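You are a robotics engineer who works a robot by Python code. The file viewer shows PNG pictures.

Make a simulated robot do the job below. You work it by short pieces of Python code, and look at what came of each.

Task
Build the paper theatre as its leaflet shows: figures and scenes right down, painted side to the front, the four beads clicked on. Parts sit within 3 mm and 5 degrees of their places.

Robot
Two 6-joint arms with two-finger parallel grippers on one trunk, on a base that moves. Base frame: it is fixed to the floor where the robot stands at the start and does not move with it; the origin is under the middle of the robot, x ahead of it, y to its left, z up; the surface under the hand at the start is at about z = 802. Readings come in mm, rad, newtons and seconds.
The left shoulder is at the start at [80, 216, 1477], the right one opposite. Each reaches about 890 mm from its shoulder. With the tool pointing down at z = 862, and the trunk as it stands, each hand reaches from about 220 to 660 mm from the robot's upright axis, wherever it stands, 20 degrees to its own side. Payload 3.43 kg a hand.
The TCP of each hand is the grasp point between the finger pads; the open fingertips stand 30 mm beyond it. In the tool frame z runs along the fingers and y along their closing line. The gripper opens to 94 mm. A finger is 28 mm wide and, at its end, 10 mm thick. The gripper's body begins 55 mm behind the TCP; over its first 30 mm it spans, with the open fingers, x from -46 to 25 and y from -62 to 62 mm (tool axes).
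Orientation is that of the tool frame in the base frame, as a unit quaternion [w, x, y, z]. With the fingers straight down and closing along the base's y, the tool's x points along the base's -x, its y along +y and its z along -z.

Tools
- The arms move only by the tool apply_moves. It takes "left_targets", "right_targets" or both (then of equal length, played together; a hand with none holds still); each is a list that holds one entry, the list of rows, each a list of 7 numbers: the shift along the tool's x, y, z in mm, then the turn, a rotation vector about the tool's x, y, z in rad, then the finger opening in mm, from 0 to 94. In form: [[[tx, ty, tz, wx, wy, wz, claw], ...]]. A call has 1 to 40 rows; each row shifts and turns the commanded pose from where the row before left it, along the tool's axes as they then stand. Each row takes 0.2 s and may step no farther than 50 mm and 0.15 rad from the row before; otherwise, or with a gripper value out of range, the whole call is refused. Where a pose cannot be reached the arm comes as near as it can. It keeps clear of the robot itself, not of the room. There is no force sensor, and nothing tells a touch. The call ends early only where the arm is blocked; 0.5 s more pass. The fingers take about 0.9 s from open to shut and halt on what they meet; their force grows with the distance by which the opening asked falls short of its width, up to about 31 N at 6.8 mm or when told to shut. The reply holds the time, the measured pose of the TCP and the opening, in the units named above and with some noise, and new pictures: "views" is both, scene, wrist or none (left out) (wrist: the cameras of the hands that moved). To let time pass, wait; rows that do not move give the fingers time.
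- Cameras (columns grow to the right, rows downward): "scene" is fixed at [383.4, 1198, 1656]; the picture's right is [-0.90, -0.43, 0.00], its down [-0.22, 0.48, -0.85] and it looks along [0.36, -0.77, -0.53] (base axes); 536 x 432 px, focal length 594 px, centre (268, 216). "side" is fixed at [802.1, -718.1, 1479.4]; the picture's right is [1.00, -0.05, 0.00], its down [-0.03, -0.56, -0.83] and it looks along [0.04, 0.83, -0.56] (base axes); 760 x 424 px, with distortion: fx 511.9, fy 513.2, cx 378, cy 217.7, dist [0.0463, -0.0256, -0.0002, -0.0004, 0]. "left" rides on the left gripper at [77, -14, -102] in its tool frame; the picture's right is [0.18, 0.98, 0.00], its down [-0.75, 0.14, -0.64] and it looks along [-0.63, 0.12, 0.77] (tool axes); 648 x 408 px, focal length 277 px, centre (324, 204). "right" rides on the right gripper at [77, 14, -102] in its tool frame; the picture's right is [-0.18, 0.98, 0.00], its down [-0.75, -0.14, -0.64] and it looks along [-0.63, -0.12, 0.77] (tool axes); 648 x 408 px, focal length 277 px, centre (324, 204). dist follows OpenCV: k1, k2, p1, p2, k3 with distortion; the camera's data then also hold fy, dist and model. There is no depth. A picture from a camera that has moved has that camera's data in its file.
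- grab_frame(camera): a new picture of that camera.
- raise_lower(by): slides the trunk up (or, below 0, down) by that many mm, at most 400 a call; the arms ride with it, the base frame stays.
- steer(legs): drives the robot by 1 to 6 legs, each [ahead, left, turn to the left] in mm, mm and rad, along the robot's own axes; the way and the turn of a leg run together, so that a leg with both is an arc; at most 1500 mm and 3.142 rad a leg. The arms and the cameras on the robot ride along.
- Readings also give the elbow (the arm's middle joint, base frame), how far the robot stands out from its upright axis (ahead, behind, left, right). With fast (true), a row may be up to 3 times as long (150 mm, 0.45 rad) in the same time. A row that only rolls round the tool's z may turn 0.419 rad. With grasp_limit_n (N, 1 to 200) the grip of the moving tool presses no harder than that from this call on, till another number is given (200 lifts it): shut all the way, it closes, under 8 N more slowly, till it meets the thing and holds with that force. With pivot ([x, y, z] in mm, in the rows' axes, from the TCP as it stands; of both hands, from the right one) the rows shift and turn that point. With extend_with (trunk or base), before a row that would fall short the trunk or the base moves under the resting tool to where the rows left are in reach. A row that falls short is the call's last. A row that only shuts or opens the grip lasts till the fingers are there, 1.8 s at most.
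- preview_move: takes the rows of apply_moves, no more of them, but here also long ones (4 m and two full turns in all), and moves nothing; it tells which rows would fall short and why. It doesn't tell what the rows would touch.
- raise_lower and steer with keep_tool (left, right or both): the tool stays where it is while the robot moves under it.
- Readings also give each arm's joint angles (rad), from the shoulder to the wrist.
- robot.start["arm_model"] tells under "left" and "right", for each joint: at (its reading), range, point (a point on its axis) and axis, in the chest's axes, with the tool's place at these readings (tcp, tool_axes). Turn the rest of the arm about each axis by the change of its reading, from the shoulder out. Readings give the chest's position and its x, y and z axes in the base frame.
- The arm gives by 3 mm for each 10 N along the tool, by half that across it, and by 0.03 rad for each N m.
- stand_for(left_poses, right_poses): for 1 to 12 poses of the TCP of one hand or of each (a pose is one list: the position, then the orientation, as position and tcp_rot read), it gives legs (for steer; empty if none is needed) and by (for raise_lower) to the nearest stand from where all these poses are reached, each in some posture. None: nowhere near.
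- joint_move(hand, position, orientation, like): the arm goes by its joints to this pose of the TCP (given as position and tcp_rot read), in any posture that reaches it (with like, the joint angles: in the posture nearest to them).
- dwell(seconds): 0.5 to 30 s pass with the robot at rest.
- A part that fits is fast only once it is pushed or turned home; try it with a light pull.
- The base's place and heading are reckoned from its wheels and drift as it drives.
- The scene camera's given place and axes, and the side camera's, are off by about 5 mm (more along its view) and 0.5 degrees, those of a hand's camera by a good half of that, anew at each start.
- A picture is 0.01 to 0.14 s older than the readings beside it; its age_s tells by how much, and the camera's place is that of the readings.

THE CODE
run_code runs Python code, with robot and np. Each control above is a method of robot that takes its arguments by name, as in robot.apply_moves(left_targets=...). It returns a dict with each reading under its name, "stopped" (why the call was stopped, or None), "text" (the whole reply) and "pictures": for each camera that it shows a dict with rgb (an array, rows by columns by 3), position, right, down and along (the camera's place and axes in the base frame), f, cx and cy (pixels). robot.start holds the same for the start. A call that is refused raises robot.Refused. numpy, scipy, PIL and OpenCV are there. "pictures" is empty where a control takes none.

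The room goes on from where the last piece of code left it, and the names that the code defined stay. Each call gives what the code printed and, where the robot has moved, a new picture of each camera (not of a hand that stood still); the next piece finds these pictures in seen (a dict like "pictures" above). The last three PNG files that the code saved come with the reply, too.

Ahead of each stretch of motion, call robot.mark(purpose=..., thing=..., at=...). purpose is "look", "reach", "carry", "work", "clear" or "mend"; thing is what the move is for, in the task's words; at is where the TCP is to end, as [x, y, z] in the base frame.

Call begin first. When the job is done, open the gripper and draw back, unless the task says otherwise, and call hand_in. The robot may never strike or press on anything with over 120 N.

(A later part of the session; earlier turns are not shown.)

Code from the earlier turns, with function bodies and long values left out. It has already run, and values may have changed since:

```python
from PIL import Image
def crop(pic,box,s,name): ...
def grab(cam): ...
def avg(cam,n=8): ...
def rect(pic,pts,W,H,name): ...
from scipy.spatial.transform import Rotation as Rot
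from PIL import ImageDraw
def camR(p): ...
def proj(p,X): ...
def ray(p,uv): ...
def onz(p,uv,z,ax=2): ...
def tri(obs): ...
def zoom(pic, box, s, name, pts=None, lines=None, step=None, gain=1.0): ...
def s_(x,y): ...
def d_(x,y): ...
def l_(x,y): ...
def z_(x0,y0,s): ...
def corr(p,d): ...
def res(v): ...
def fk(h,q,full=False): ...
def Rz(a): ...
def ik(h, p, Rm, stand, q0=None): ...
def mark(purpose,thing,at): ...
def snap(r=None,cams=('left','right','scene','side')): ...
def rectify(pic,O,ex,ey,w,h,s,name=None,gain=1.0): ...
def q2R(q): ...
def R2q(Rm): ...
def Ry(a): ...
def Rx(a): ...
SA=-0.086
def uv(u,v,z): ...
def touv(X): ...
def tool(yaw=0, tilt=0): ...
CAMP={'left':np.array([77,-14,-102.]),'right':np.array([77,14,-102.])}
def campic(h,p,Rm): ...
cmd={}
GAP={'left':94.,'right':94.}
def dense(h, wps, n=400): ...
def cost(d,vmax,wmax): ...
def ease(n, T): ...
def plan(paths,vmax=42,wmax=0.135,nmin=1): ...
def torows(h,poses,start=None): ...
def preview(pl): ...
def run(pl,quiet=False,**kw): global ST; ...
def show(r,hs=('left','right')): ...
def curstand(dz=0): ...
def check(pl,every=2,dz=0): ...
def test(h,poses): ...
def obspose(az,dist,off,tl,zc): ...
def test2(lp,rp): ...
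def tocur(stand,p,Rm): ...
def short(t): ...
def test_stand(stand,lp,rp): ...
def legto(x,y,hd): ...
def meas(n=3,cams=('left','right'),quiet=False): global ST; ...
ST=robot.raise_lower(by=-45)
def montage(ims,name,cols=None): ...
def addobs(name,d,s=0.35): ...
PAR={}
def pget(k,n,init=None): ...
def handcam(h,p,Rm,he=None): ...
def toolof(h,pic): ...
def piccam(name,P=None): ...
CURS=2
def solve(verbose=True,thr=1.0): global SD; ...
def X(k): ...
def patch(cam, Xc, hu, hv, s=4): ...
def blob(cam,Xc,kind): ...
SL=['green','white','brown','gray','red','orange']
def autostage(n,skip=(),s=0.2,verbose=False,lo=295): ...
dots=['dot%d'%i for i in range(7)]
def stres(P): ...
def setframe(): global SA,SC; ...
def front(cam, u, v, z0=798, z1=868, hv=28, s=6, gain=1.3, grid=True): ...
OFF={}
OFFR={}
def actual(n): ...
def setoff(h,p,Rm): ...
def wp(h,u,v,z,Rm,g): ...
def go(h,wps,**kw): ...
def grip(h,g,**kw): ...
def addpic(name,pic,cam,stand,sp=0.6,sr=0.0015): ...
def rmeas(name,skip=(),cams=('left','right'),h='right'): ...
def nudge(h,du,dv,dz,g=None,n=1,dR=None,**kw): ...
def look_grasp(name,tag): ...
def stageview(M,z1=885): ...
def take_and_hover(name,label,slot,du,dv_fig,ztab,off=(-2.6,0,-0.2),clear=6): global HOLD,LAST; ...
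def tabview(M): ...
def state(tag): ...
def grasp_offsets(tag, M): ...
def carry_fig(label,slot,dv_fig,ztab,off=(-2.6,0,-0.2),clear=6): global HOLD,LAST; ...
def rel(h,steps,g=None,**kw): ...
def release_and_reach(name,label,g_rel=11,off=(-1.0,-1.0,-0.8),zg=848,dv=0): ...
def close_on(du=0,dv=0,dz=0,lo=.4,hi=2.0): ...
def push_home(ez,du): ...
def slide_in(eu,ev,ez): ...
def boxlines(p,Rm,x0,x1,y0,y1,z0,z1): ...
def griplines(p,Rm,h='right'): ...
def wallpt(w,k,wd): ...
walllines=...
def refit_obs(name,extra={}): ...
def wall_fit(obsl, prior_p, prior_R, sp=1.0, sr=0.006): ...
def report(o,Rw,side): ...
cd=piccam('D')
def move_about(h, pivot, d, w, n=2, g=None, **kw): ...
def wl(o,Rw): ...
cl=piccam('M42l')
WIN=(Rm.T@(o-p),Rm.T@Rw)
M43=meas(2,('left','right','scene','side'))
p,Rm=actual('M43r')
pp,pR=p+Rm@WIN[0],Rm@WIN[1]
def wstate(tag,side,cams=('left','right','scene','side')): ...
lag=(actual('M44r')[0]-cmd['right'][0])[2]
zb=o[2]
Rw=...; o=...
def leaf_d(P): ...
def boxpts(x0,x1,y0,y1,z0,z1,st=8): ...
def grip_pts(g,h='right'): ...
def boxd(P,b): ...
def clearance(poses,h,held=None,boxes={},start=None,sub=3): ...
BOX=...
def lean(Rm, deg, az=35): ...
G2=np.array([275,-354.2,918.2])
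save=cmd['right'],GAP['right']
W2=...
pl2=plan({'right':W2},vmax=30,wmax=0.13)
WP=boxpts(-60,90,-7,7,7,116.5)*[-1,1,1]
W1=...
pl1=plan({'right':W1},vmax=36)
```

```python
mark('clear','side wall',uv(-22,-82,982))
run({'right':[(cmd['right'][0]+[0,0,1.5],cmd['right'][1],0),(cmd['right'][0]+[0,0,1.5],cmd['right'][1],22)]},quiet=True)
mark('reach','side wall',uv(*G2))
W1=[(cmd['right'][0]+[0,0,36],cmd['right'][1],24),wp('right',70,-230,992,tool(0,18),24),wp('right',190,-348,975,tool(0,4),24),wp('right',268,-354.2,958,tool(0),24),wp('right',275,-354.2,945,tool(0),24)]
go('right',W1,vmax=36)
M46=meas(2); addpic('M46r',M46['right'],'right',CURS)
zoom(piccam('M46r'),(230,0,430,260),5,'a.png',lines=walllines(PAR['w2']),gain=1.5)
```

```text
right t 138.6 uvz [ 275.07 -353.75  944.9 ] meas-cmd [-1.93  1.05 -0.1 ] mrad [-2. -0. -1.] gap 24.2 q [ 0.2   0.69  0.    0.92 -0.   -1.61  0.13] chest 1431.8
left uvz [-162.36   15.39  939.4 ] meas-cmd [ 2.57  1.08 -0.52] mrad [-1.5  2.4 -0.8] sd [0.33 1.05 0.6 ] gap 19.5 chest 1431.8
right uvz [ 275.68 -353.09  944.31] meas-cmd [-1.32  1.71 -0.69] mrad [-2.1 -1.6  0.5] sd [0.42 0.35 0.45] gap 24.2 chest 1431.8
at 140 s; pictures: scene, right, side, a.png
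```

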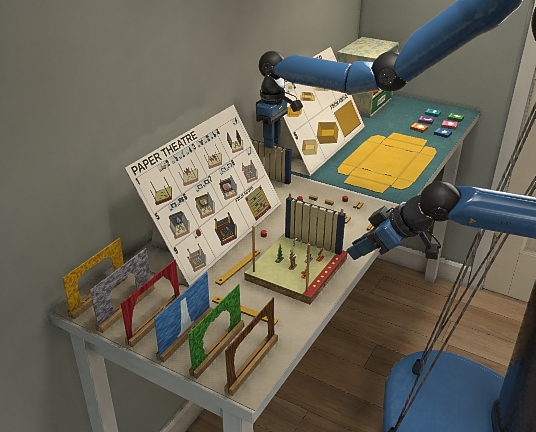

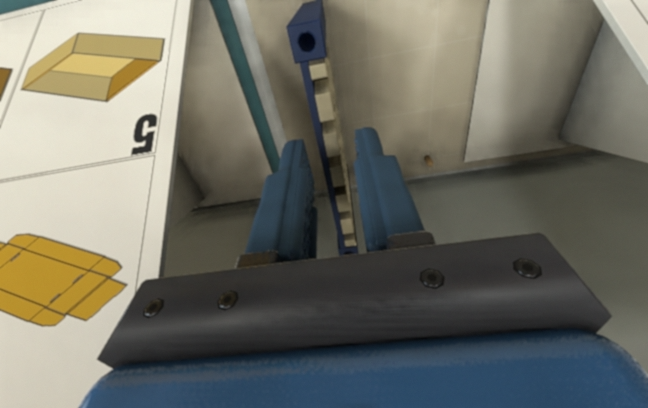

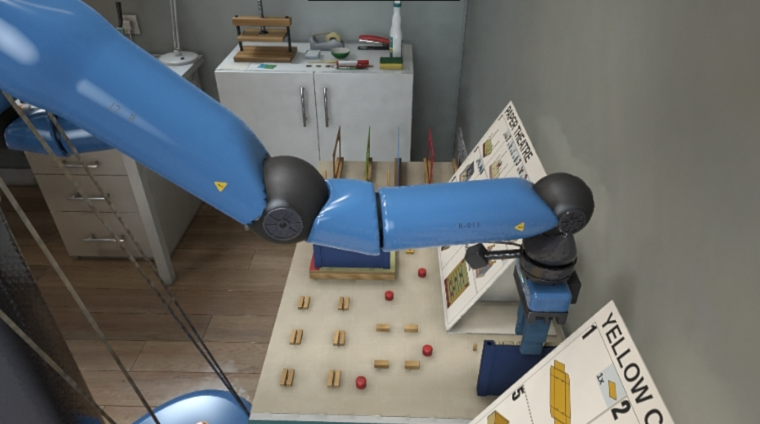

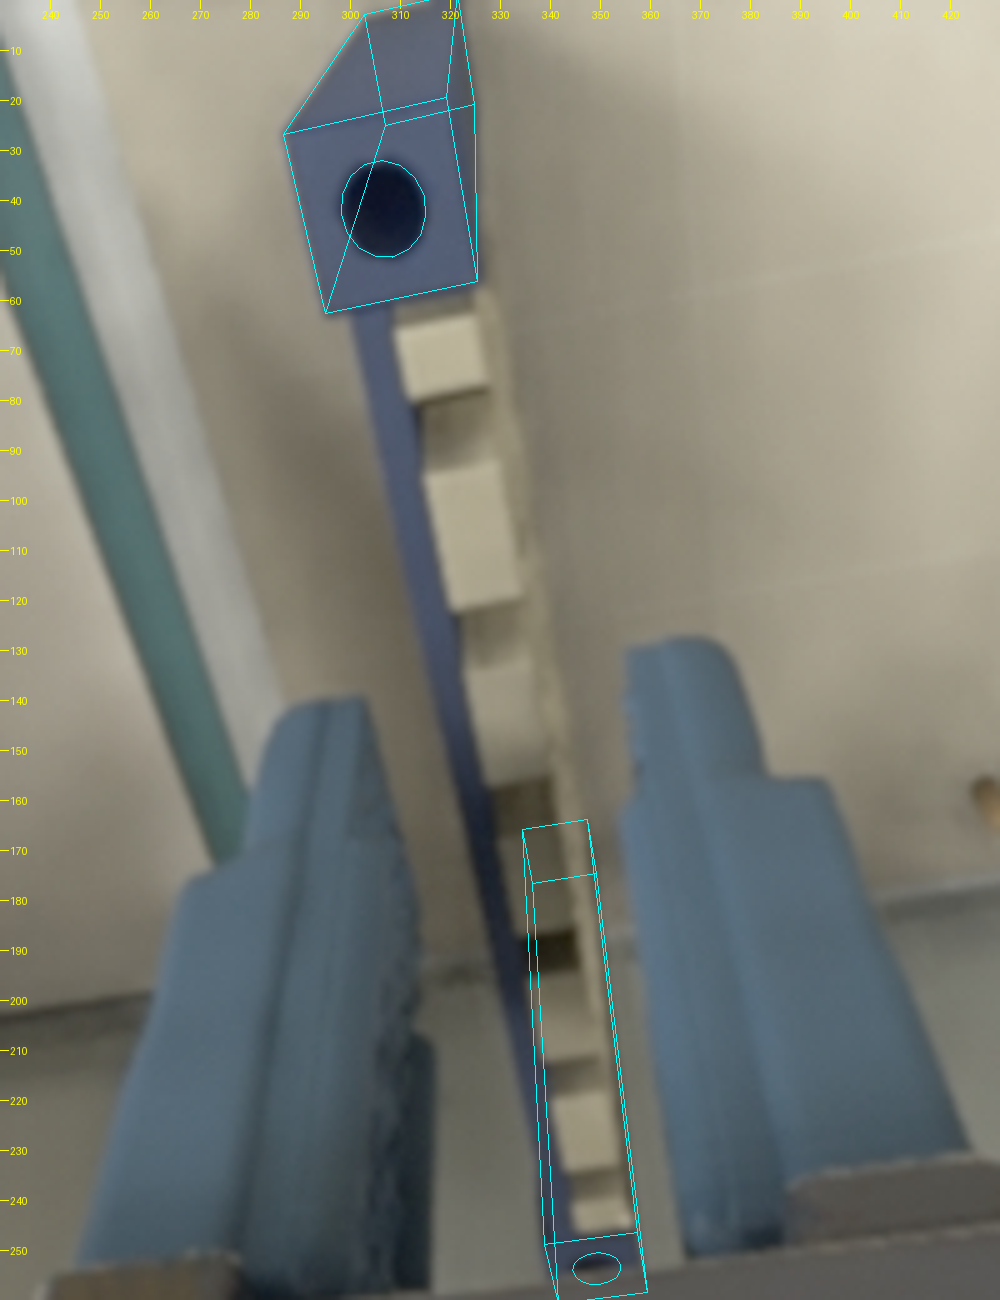

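```python
o=rectify(piccam('M46r'),uv(289.7-80,-354.93-12,911.2),Rz(SA)[:,0],Rz(SA)[:,1],160,24,10,gain=1.5); im=Image.fromarray(o); d=ImageDraw.Draw(im)
for a in range(-70,71,10): d.line([((a+80)*10,0),((a+80)*10,240 if a%20 else 20)],fill=(0,255,255)); d.text(((a+80)*10+2,2),str(a),fill=(0,255,255))
for a in range(-8,9,2): d.line([(0,(a+12)*10),(30,(a+12)*10)],fill=(255,0,255)); d.text((32,(a+12)*10-5),str(a),fill=(255,0,255))
im.save('b.png')
rel('right',[(0,-0.8,-10),(0,0,-10),(0,0,-5.3)])
grip('right',0)
M47=meas(2); addpic('M47r',M47['right'],'right',CURS)
zoom(piccam('M47r'),(260,0,400,230),6,'a.png',lines=walllines(PAR['w2']),gain=1.5)
```

```text
right t 140.6 uvz [ 275.77 -353.78  919.8 ] meas-cmd [-1.23  1.82  0.1 ] mrad [-2. -0. -1.] gap 24.2 q [ 0.21  0.7   0.    0.81 -0.   -1.52  0.13] chest 1431.8
right t 141.8 uvz [ 275.89 -353.97  919.9 ] meas-cmd [-1.11  1.63  0.2 ] mrad [-2. -0. -1.] gap 10.4 q [ 0.21  0.7   0.    0.81 -0.   -1.52  0.13] chest 1431.8
left uvz [-162.35   15.29  939.4 ] meas-cmd [ 2.58  0.98 -0.52] mrad [-1.5  2.4 -0.8] sd [0.33 1.05 0.6 ] gap 19.5 chest 1431.8
right uvz [ 275.43 -354.19  919.65] meas-cmd [-1.57  1.41 -0.05] mrad [-1.9  0.8 -0.9] sd [0.58 0.18 0.45] gap 10.4 chest 1431.8
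at 143 s; pictures: scene, right, side, b.png, a.png
```

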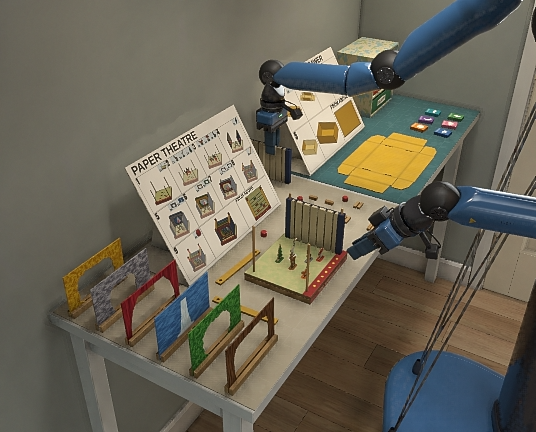

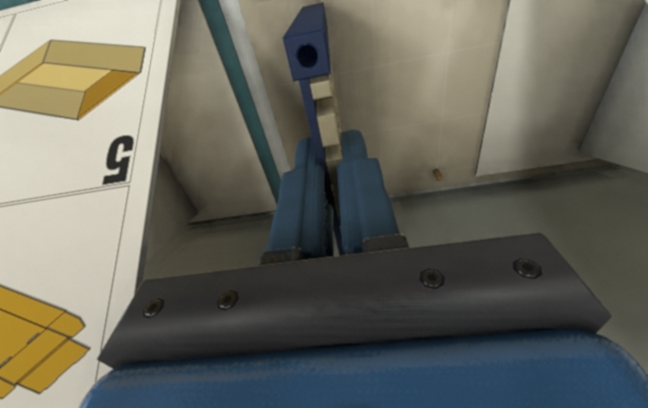

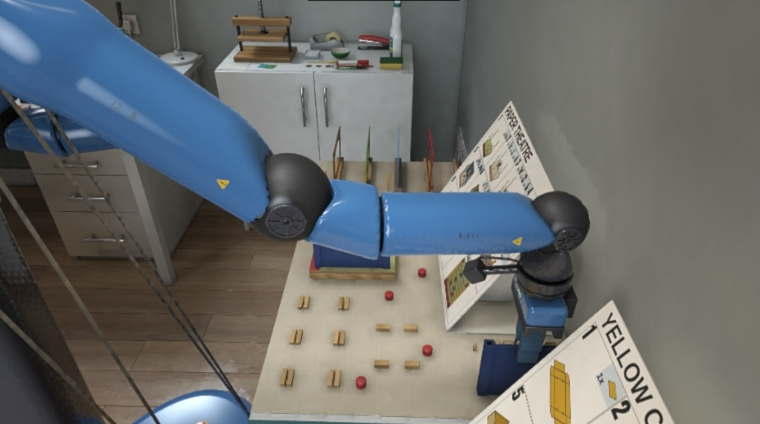

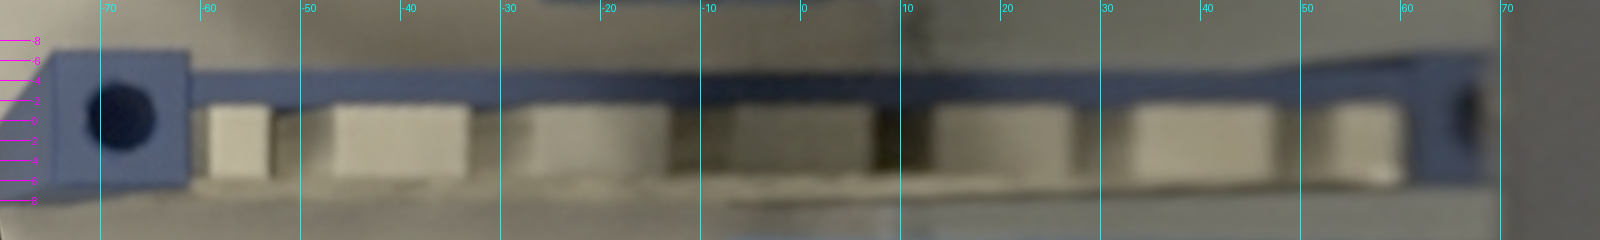

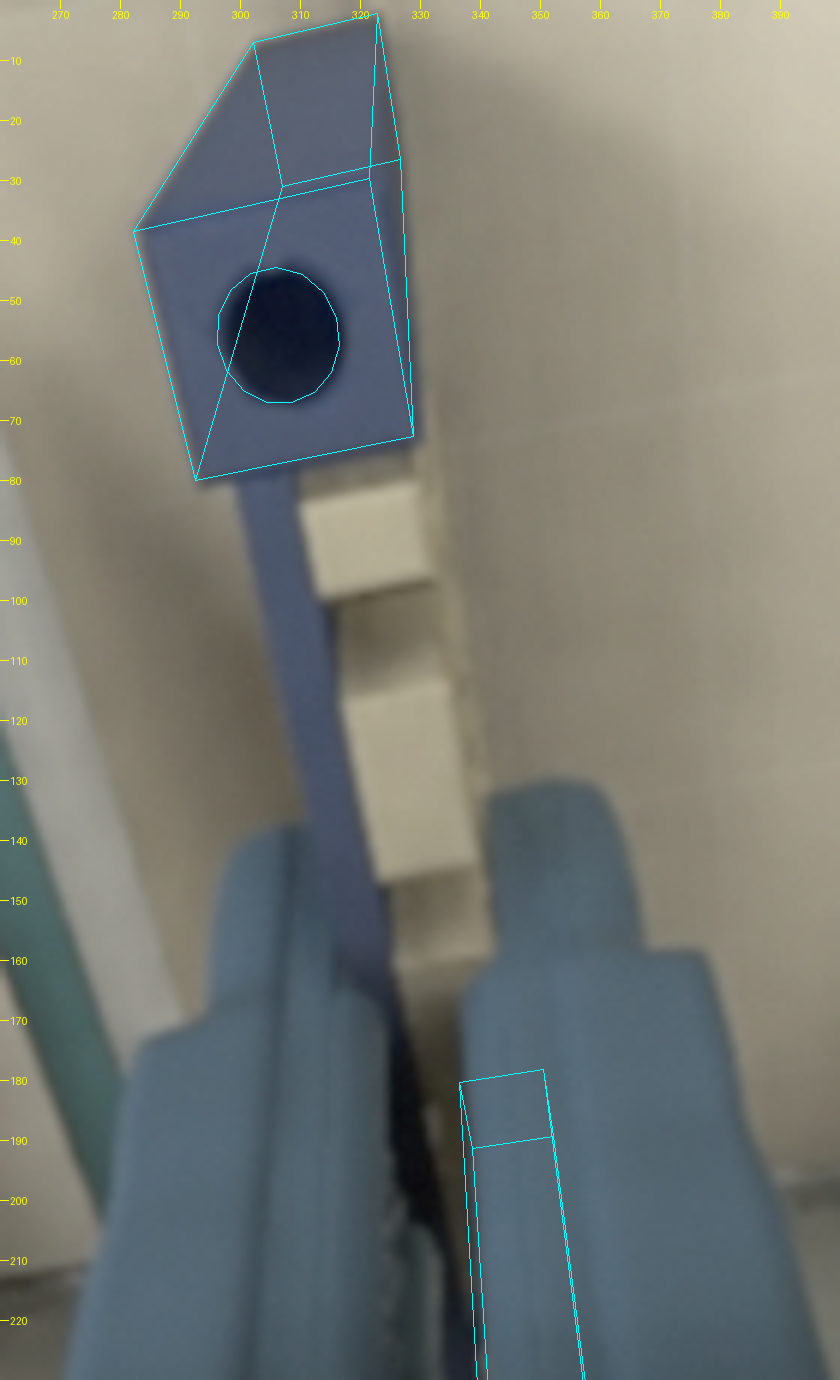

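```python
p47,R47=actual('M47r')
WIN=(R47.T@(np.r_[PAR['w2'][:2],PAR['wd'][1]]+Rz(SA)@[0,0.2,0]-p47),R47.T@Rz(PAR['w2'][2])@Rz(np.pi))
print(WIN[0])
OFF['right']=Rz(SA)@np.array([-2.2,0.8,0]); OFFR['right']=np.eye(3)
Rend=Rz(SA)@WIN[1].T; pend=uv(0,82.85,947+6)-Rend@WIN[0]; print(touv(pend),Rot.from_matrix(Rend@tool(180).T).as_rotvec()*1000)
Rend=Rot.from_rotvec(0.5*Rot.from_matrix(Rend@tool(180).T).as_rotvec()).as_matrix()@tool(180)
p0=cmd['right'][0]
W2=[(p0+[0,0,24],cmd['right'][1],0),wp('right',160,-350,985,lean(tool(2),5,10),0),wp('right',85,-235,1032,lean(tool(50),13,28),0),wp('right',75,-65,1085,lean(tool(108),14,42),0),wp('right',38,52,1092,lean(tool(162),7,55),0),(pend+[0,0,1]-OFF['right'],Rend,0)]
pl2=plan({'right':W2},vmax=30,wmax=0.13); pl2['right']=[(p0+[0,0,8],cmd['right'][1],0)]+pl2['right']
print(len(pl2['right'])); check(pl2,4); clearance(pl2['right'],'right',WP,BOX)
t=preview(pl2); print(t)
```

```text
[-14.37  -0.3  117.69]
[  14.27   82.25 1070.7 ] [ 1.84 -1.   -5.  ]
32
right 0 [ 277.  -355.6  927.7] tip [ 277.  -355.6  897.7] q [ 0.21  0.71  0.    0.83 -0.   -1.54  0.13] err 0.0 elb [ 337.33 -269.97 -251.37]
right 4 [ 203.84 -353.37  974.37] tip [ 205.34 -353.08  944.41] q [ 0.19  0.43  0.    1.46  0.   -1.83  0.13] err 0.0 elb [ 259.68 -249.55 -314.58]
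right 8 [ 115.81 -314.8  1008.33] tip [ 120.67 -313.57  978.75] q [ 0.06  0.18  0.    1.92 -0.   -1.93 -0.04] err 0.0 elb [ 181.28 -222.16 -349.5 ]
right 12 [  88.38 -243.67 1029.3 ] tip [  94.37 -240.65 1000.06] q [-0.11  0.17  0.    1.99  0.01 -1.94 -0.38] err 0.0 elb [ 177.74 -204.82 -350.4 ]
right 16 [  82.14 -156.59 1061.33] tip [  87.94 -152.69 1032.15] q [-0.29  0.31  0.    1.92 -0.01 -1.99 -0.72] err 0.0 elb [ 218.04 -174.27 -334.16]
right 20 [  77.72  -70.7  1084.48] tip [  83.18  -65.92 1055.37] q [-0.43  0.45  0.    1.76 -0.01 -1.97 -1.09] err 0.0 elb [ 254.51 -135.05 -308.98]
right 24 [  62.57   -1.02 1090.12] tip [  66.22    3.84 1060.74] q [-0.53  0.58  0.    1.56  0.01 -1.94 -1.5 ] err 0.0 elb [ 278.27  -98.7  -281.83]
right 28 [  37.43   56.08 1091.3 ] tip [  39.36   58.8  1061.49] q [-0.63  0.72  0.    1.32 -0.   -1.93 -1.91] err 0.0 elb [ 294.62  -58.13 -248.08]
right 31 [  16.47   81.45 1071.7 ] tip [  16.48   81.48 1041.7 ] q [-0.68  0.8   0.    1.1   0.   -1.91 -2.12] err 0.0 elb [ 301.57  -34.45 -224.72]
{'hand/leaflet': (18.2, 0), 'held/leaflet': (26.9, 9), 'held/wallR': (23.1, 18), 'held/FL': (8.9, 31), 'held/BL': (8.8, 31), 'held/lefthand': (59.3, 31)}
every row is in reach
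at 143 s; pictures: scene, side
```

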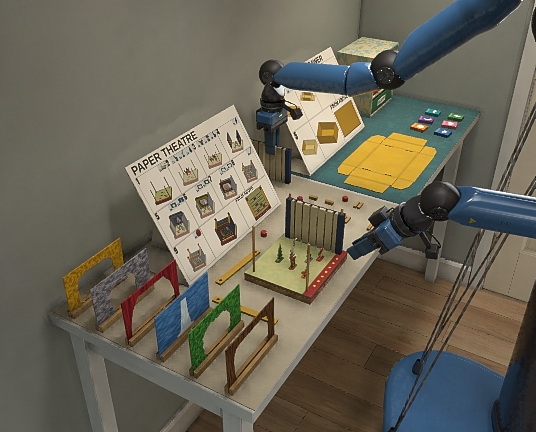

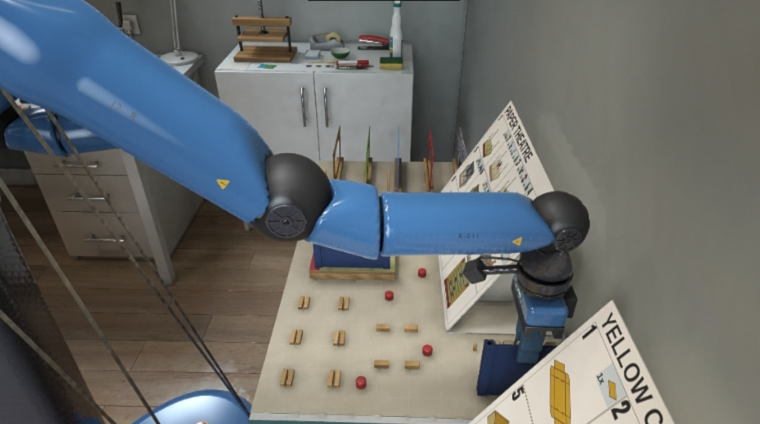

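```python
save=cmd['right']; R0_=save[1]; cmd['right']=(p0+[0,0,28],R0_)
pl2=plan({'right':W2[1:]},vmax=30,wmax=0.13); cmd['right']=save
pl2['right']=[(p0+[0,0,z],R0_,0) for z in (7,18,28)]+pl2['right']
print(len(pl2['right'])); clearance(pl2['right'],'right',WP,BOX); t=preview(pl2); print(t)
if t.startswith('every'):
    mark('carry','side wall',uv(14.3,82.3,941))
    run(pl2)
    M48=rmeas('M48r',skip=SL,cams=('left','right','scene','side')); addpic('M48l',M48['left'],'left',CURS); refit_obs('M48l')
    p,Rm=actual('M48r'); pp,pR=p+Rm@WIN[0],Rm@WIN[1]; report(pp,pR,'L')
    zoom(piccam('M48r'),(150,0,450,200),5,'a.png',pts=[X('top_FL'),X('top_BL'),X('bot_BL'),X('bot_FL')]+[X(d) for d in dots],lines=wl(pp,pR),gain=1.4)
    montage([zoom(dict(piccam('S'),rgb=M48['scene']['rgb']),(235,170,325,260),9,None,pts=[X('top_FL'),X('top_BL')],gain=1.3),zoom(dict(piccam('D'),rgb=M48['side']['rgb']),(315,110,405,200),9,None,pts=[X('top_FL'),X('top_BL')],gain=1.3)],'b.png')
```

```text
33
{'hand/leaflet': (18.2, 3), 'held/leaflet': (26.5, 10), 'held/wallR': (23.1, 19), 'held/FL': (8.9, 32), 'held/BL': (8.8, 32), 'held/lefthand': (59.3, 32)}
every row is in reach
right t 149.9 uvz [  13.58   80.9  1071.7 ] meas-cmd [-2.89 -0.56 -0.  ] mrad [ 3.  1. -2.] gap 10.3 q [-0.69  0.8   0.    1.12  0.   -1.91 -2.12] chest 1431.8
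M48r 7 feat, rms px 0.06 read [  14.83   82.1  1072.53] gap 10.3
 actual [  14.83   81.64 1072.47] tab [  14.83   81.83 1027.47] off [-1.64  0.18  0.77] rot vs stage mrad [   3.31   -3.37 1567.23]
M48l 7 res 0.06521290111703593
 front hole - tip [ 0.56 -0.41  7.77]  rear hole - tip [ 0.35 -0.26  7.62]  rot mrad [2.33 0.77 1.43]
at 151 s; pictures: scene, right, side, a.png, b.png
```

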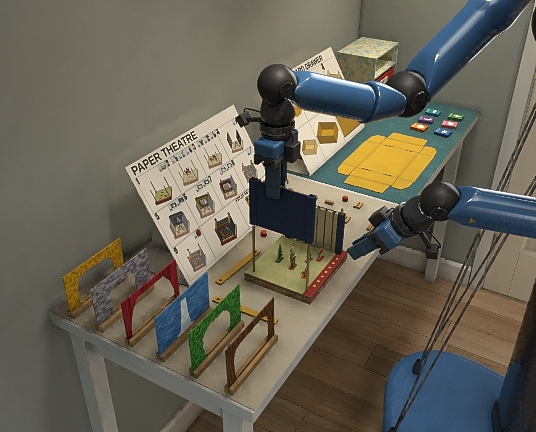

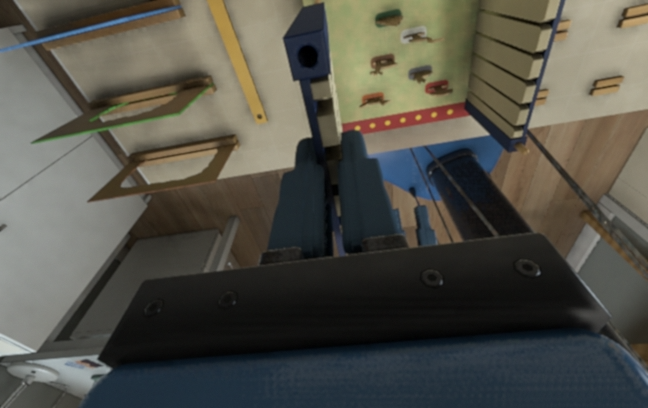

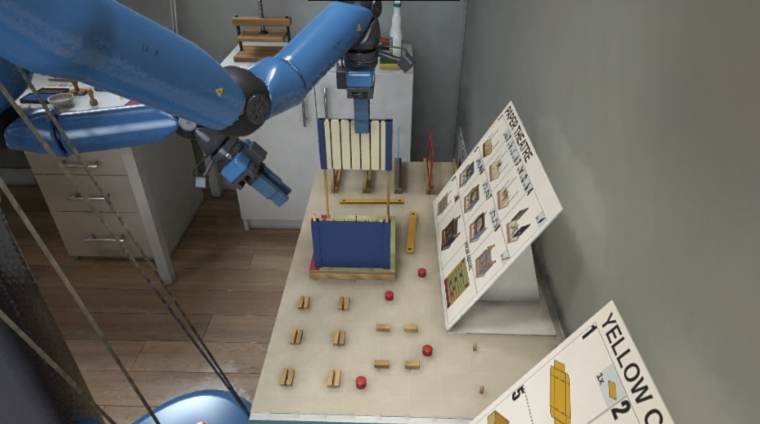

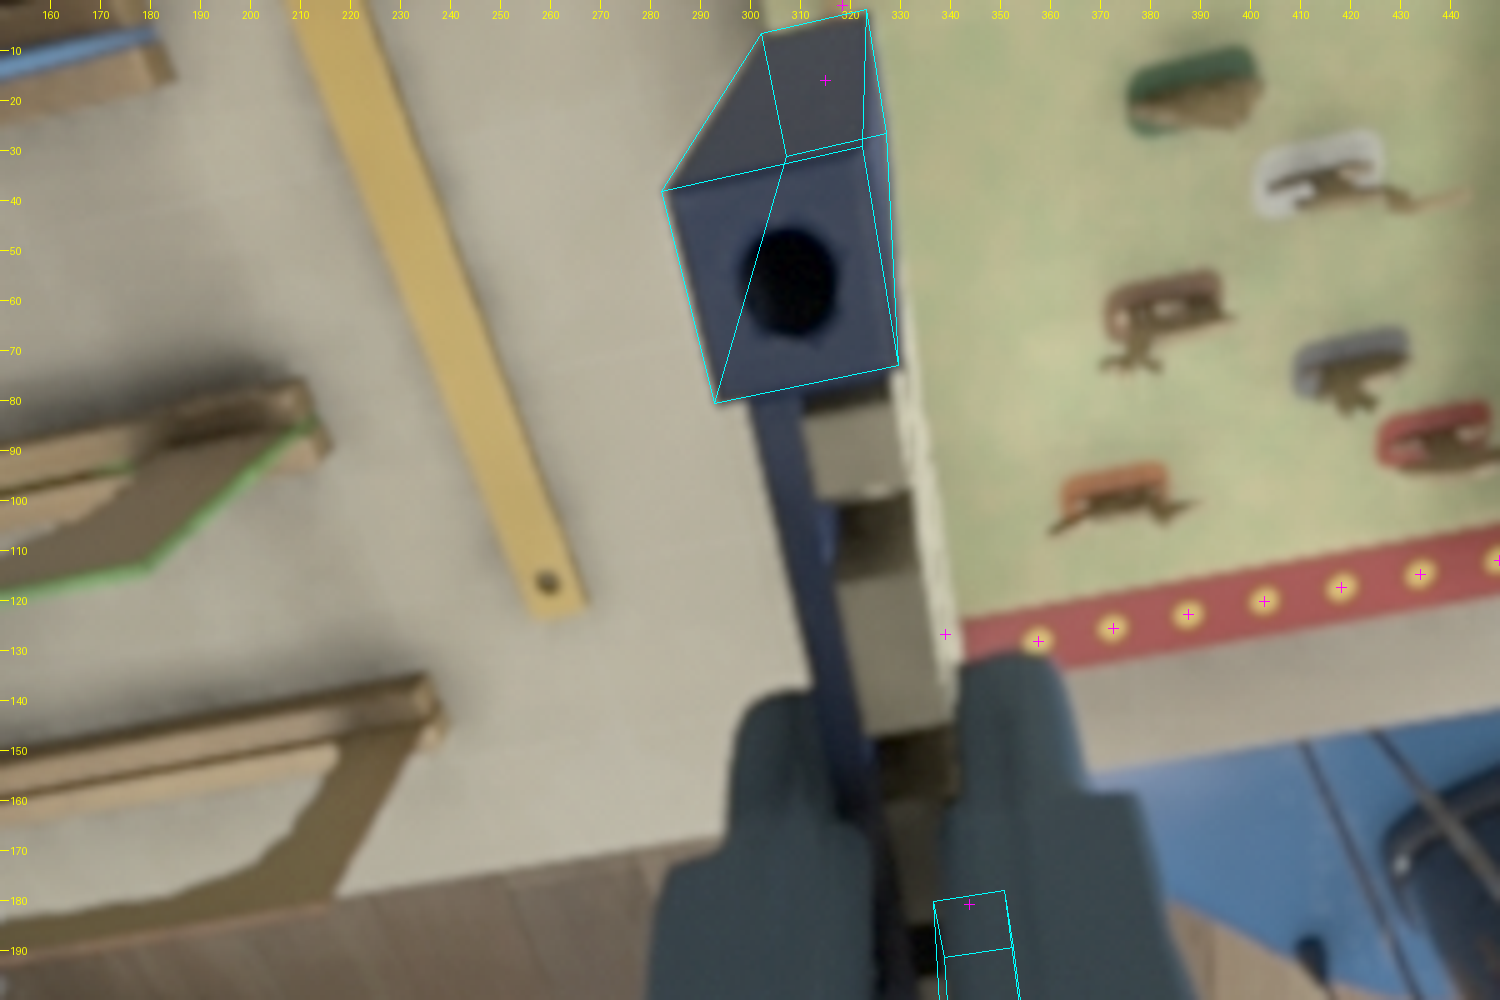

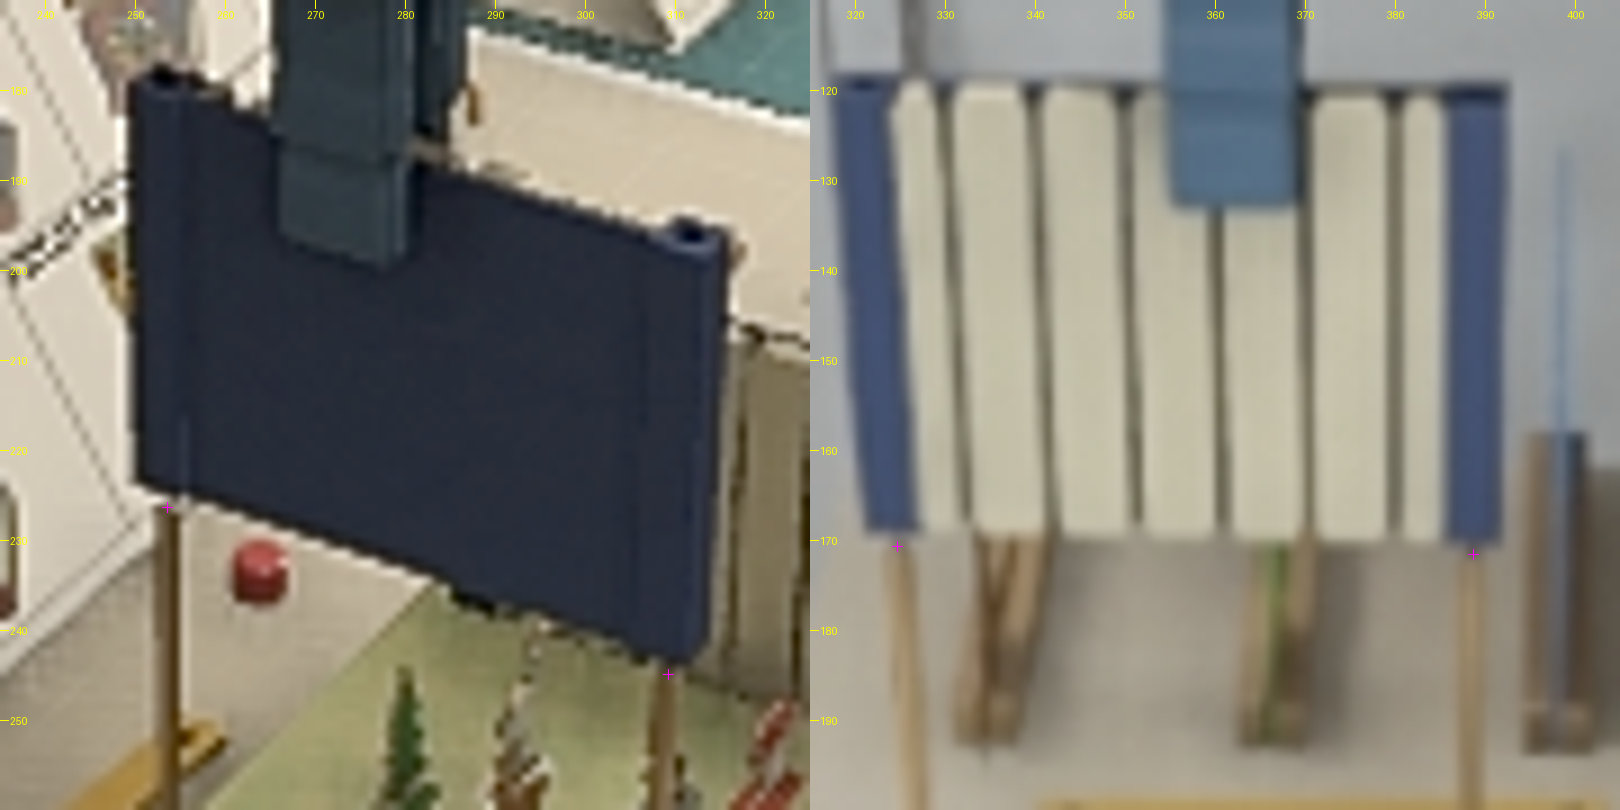

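```python
rel('right',[(-0.2,0.3,-5),(0,0,-3.2),(0,0,-3.3)])
M49=rmeas('M49r',skip=SL); p,Rm=actual('M49r'); pp,pR=p+Rm@WIN[0],Rm@WIN[1]; a,b=report(pp,pR,'L')
zoom(piccam('M49r'),(270,0,350,100),8,'a.png',lines=wl(pp,pR),gain=1.4)
```

```text
right t 151.7 uvz [  14.34   81.37 1060.7 ] meas-cmd [-1.93 -0.38  0.5 ] mrad [ 3.  1. -2.] gap 10.3 q [-0.69  0.79  0.    1.09  0.   -1.88 -2.12] chest 1431.8
M49r 6 feat, rms px 0.06 read [  15.41   81.82 1060.54] gap 10.3
 actual [  15.21   82.   1060.86] tab [  15.19   82.21 1015.86] off [-1.06  0.24  0.66] rot vs stage mrad [   4.11   -3.18 1567.5 ]
 front hole - tip [ 0.87 -0.03 -3.79]  rear hole - tip [ 0.66  0.16 -4.03]  rot mrad [2.72 1.41 1.71]
at 153 s; pictures: scene, right, side, a.png
```

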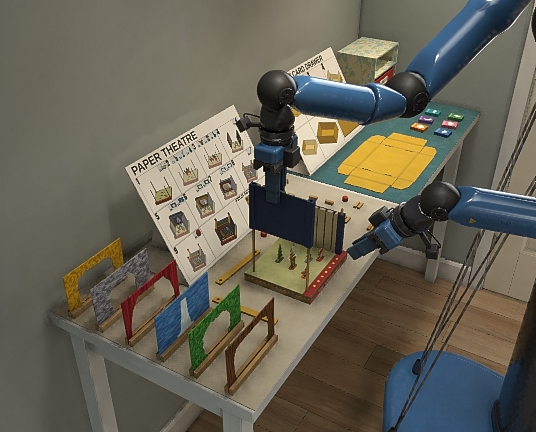

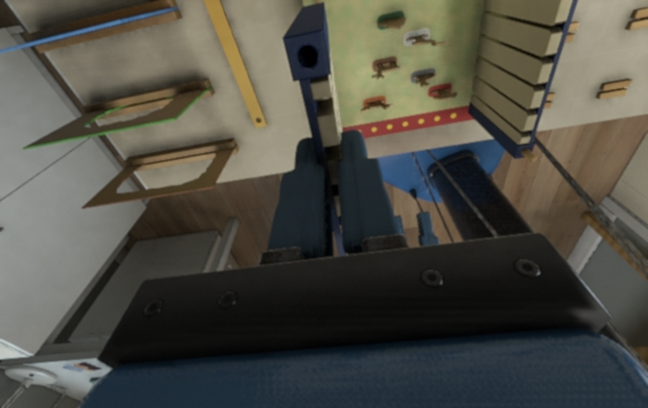

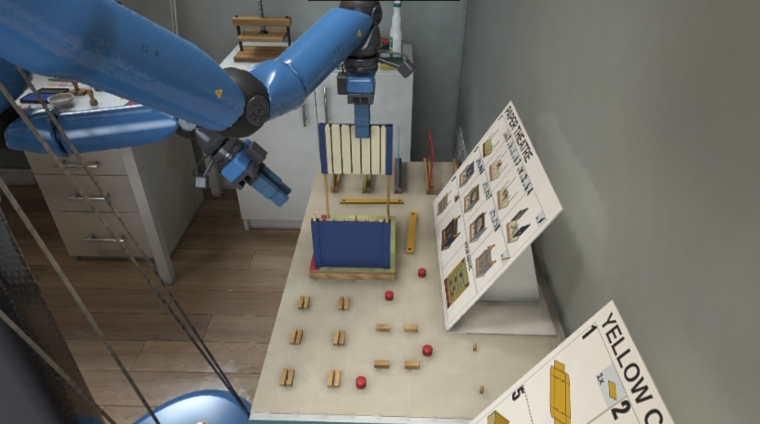

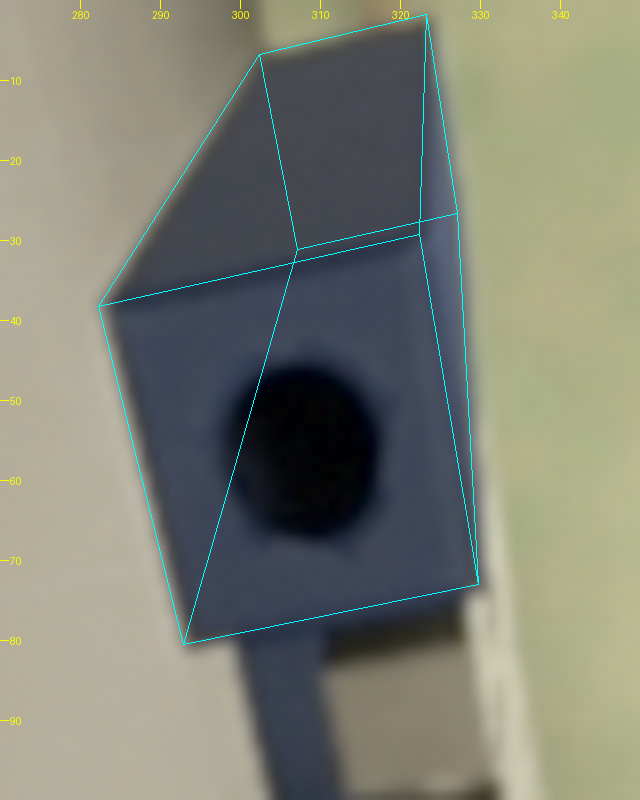

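```python
print(robot.preview_move(right_targets=[torows('right',[(cmd['right'][0]-[0,0,124],cmd['right'][1],0)])])['text'])
move_about('right',pp,(-0.6,0,-55),(-0.002,-0.001,-0.001),n=5)
M50,o,Rw=wstate('M50r','L',('left','right'))
lag=(actual('M50r')[0]-cmd['right'][0])[2]; zb=o[2]; print(lag,zb)
if lag<2.5:
    rem=zb-PAR['zt'][0]
    rel('right',[(0,0,-(rem-5)/5)]*5+[(0,0,-4),(0,0,-3.5)])
    M51,o,Rw=wstate('M51r','L'); print('bottom',o[2])
    zoom(dict(cl,rgb=M51['left']['rgb']),(160,20,450,250),5,'a.png',gain=1.4)
```

```text
every row is in reach
right t 154.1 uvz [  12.88   81.94 1004.8 ] meas-cmd [-2.68 -0.03 -0.42] mrad [ 9. -6.  1.] gap 10.3 q [-0.69  0.75  0.    0.99 -0.   -1.73 -2.12] chest 1430.9
 meas-cmd [-2.28 -0.23 -0.73]
 front hole - tip [ -0.17   0.13 -60.79]  rear hole - tip [ -0.39   0.36 -59.98]  rot mrad [ 6.46 -6.24  2.05]
-0.7323249744423492 886.7045938593734
right t 156.7 uvz [ 13.14  83.47 941.3 ] meas-cmd [-2.42  1.5   1.81] mrad [ 1. -1.  1.] gap 10.3 q [-0.69  0.79  0.    0.71  0.   -1.51 -2.12] chest 1430.7
 meas-cmd [-1.6   1.59  1.97]
 front hole - tip [  -0.12    1.09 -123.37]  rear hole - tip [  -0.34    1.32 -123.31]  rot mrad [-0.87 -0.8   2.02]
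bottom 823.7509789598245
at 158 s; pictures: scene, right, side, a.png
```

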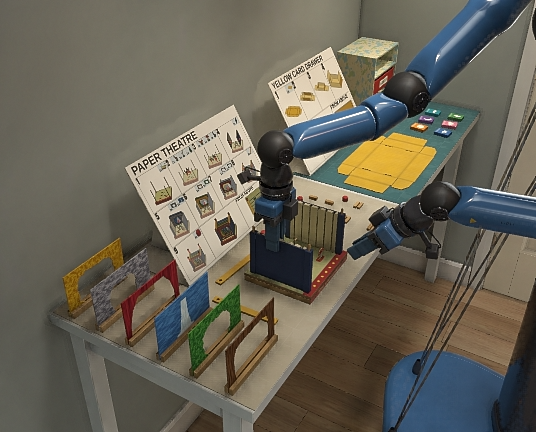

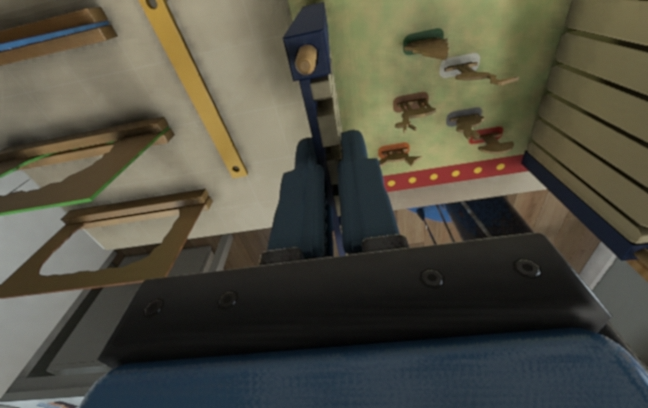

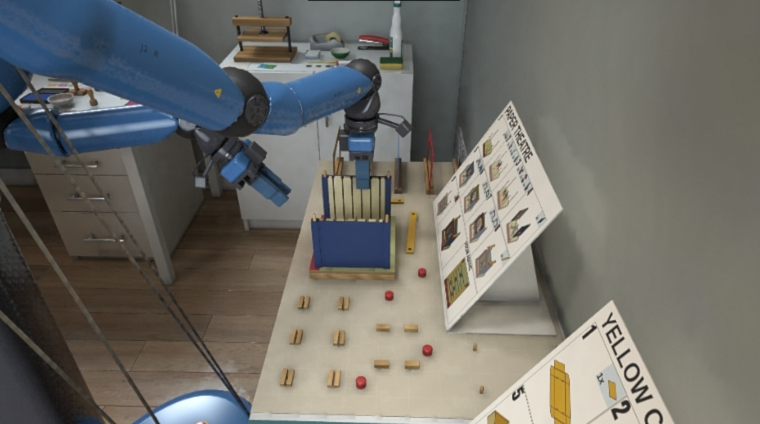

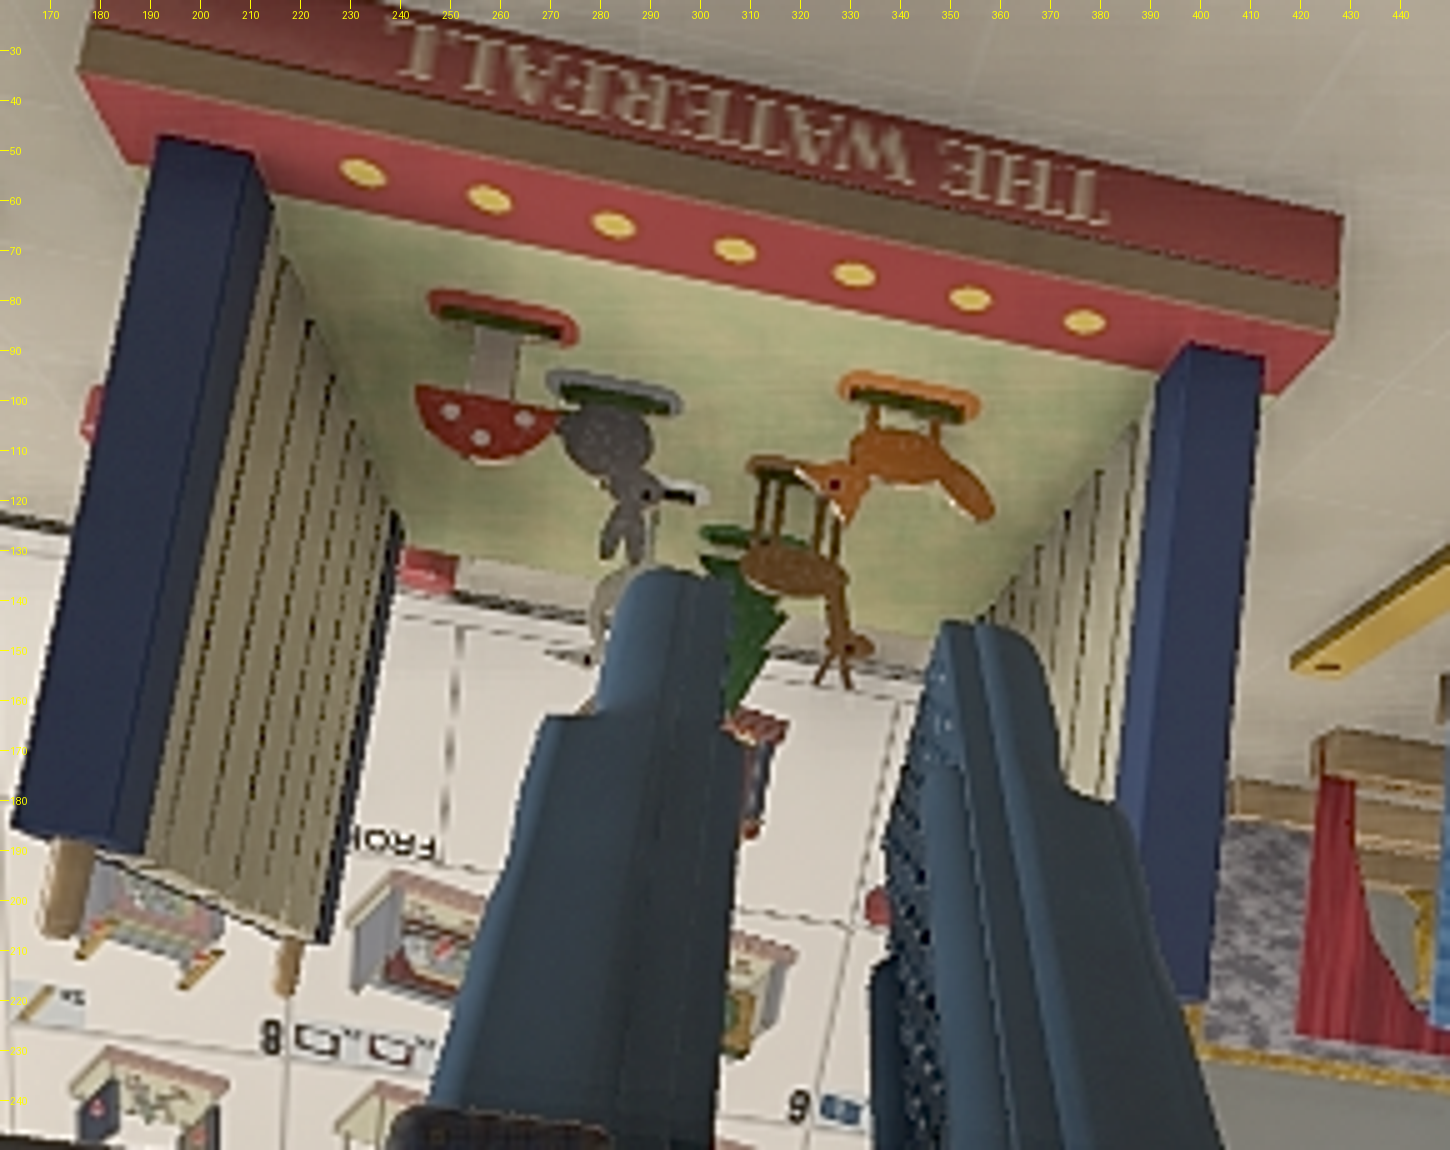

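```python
c0=curstand()
E,e=tri([(piccam('M3r'),np.array((487,59.5))),(piccam('M14r'),np.array((475.5,112))),(piccam('M34r'),np.array((486.5,35))),(piccam('M24r'),np.array((479.5,73.5)))])
toch=lambda P:(np.array(P)-[c0[0],c0[1],0])@Rz(c0[2])
print('estop',toch(E),e)
for px in [(437,153),(470,151),(520,132),(560,100),(583,68)]: print(toch(onz(piccam('M14r'),px,E[2]-50)))
print('wheel',toch(onz(piccam('M34r'),(447,100),150)))
print('leg',onz(piccam('L'),(398,58),0),onz(piccam('L'),(394,66),0),onz(piccam('L'),(405,60),0))
for k in ['br_L','br_R','gn_L','gn_R','bl_L','rd_L','rd_R','gy_L']: print(k,touv(X(k)))
SU={'brown':-65.3,'green':14.6,'blue':94.4,'red':174.2,'grey':254.0,'yellow':333.8}; SVc=312.5
TS=tool(90,-15)
sB=(379,355,-0.45,1498)
def robs(dist=290,zc=1055,tl=40):
    Rm=tool(0,tl); return uv(-dist,0,zc)-Rm@CAMP['right'],Rm
RO=robs(); print('right obs',touv(RO[0]),ik('right',*RO,sB))
def tl_(st,h,p,Rm,q0=None):
    q,e=ik(h,p,Rm,st,q0); return q,round(e,1),fk(h,q,True)[2][3]
for k,u in SU.items():
    st=sB if k!='yellow' else (*sB[:3],1360)
    print(k,*tl_(st,'left',uv(u,SVc,920),TS),*tl_(st,'left',uv(u,SVc,965),TS)[:2])
for u,v,z in [(50,0,1060),(50,0,941),(-50,0,1060),(-50,0,941),(-50,175,1060),(50,175,1060)]:
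    print(u,v,z,*tl_(sB,'left',uv(u,v,z),TS))
```

```text
estop [ 85.02 144.49 273.95] [0.69 0.29 0.44 0.5 ]
[191.64 247.79 223.95]
[106.22 289.03 223.95]
[-26.63 296.62 223.95]
[-125.26  251.32  223.95]
[-174.94  191.93  223.95]
wheel [164.24 303.16 150.  ]
leg [747.53 519.96  -0.  ] [777.46 514.36   0.  ] [749.34 549.09   0.  ]
br_L [-67.61 394.4  910.57]
br_R [-66.81 228.53 911.56]
gn_L [ 12.5  394.51 910.58]
gn_R [ 12.91 228.28 910.51]
bl_L [ 90.17 395.35 910.49]
rd_L [172.21 394.32 910.34]
rd_R [172.71 228.38 911.29]
gy_L [252.54 393.66 910.09]
right obs [-165.45  -14.   1026.36] (array([-0.75, -0.57,  0.  ,  2.29, -0.29, -1.08,  0.45]), np.float64(2.7369748483196225e-13))
brown [ 0.51 -0.35  0.    1.95  0.26 -1.64  1.43] 0.0 [   0.6   171.06 -352.55] [ 0.51 -0.36  0.    2.1   0.26 -1.78  1.46] 0.0
green [ 0.47 -0.14  0.    1.77  0.26 -1.66  1.48] 0.0 [  68.65  210.03 -363.83] [ 0.47 -0.13  0.    1.91  0.27 -1.8   1.51] 0.0
blue [ 0.45  0.08  0.    1.53  0.26 -1.64  1.49] 0.0 [ 140.35  244.91 -357.75] [ 0.45  0.08  0.    1.67  0.27 -1.78  1.53] 0.0
red [ 0.43  0.32  0.    1.21  0.26 -1.56  1.49] 0.0 [ 215.58  278.55 -331.81] [ 0.43  0.31  0.    1.37  0.26 -1.7   1.53] 0.0
grey [ 0.42  0.64  0.    0.69  0.27 -1.36  1.44] 0.0 [ 303.81  316.34 -268.63] [ 0.42  0.58  0.    0.94  0.26 -1.54  1.49] 0.0
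yellow [ 0.41  0.91  0.    0.62  0.26 -1.55  1.51] 0.0 [ 362.83  340.02 -192.15] [ 0.41  0.89  0.    0.8   0.26 -1.7   1.55] 0.0
50 0 1060 [-0.33  0.28  0.    1.72  0.21 -1.83  2.32] 0.0 [ 207.06  172.55 -338.27]
50 0 941 [-0.33  0.23  0.    1.41  0.2  -1.47  2.25] 0.0 [ 192.72  177.4  -343.9 ]
-50 0 1060 [-0.5   0.09  0.    1.97  0.18 -1.86  2.49] 0.0 [ 140.46  182.5  -357.38]
-50 0 941 [-0.5   0.03  0.    1.67  0.17 -1.49  2.43] 0.0 [ 120.85  193.18 -360.99]
-50 175 1060 [-0.04 -0.2   0.    2.28  0.26 -1.96  2.09] 0.0 [  45.36  217.18 -362.42]
50 175 1060 [ 0.07  0.06  0.    2.01  0.27 -1.98  1.98] 0.0 [ 138.13  219.52 -359.28]
at 158 s; pictures: none, as the robot has not moved
```

```python
import inspect
from PIL import Image
S0=snap()
Image.fromarray(S0['scene']['rgb']).resize((1072,864),Image.LANCZOS).save('a.png')
Image.fromarray(S0['side']['rgb']).resize((1520,848),Image.LANCZOS).save('b.png')
Image.fromarray(np.vstack([S0['left']['rgb'],S0['right']['rgb']])).resize((972,1224),Image.LANCZOS).save('c.png')
print(ST['text'][:3000])
```

```text
time_s: 157.7
left_position: [641.2, 190.9, 939.9]
left_tcp_rot: [0.365, 0.04, 0.93, -0.016]
left_finger_gap: 19.5
left_joint angles: [-0.077, -0.611, 0.0, 2.224, 0.218, -0.895, -0.323]
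left_elbow: [188.6, 151.1, 1114.3]
right_position: [823.8, 241.0, 941.3]
right_tcp_rot: [0.0, 0.999, -0.048, 0.001]
right_finger_gap: 10.3
right_joint angles: [-0.689, 0.792, 0.0, 0.714, 0.0, -1.506, -2.115]
right_elbow: [635.0, -12.0, 1204.9]
trunk travel left (down, up): [-763.0, 77.0]
robot x, y, heading: [336.4, -49.5, 0.238]
stands out: [636.0, 357.0, 334.0, 343.0]
chest position: [336.3, -48.9, 1430.6]
chest axes: [[0.9713, 0.238, 0.0004], [-0.238, 0.9713, 0.0002], [-0.0004, -0.0003, 1.0]]
at 158 s; pictures: a.png, b.png, c.png
```

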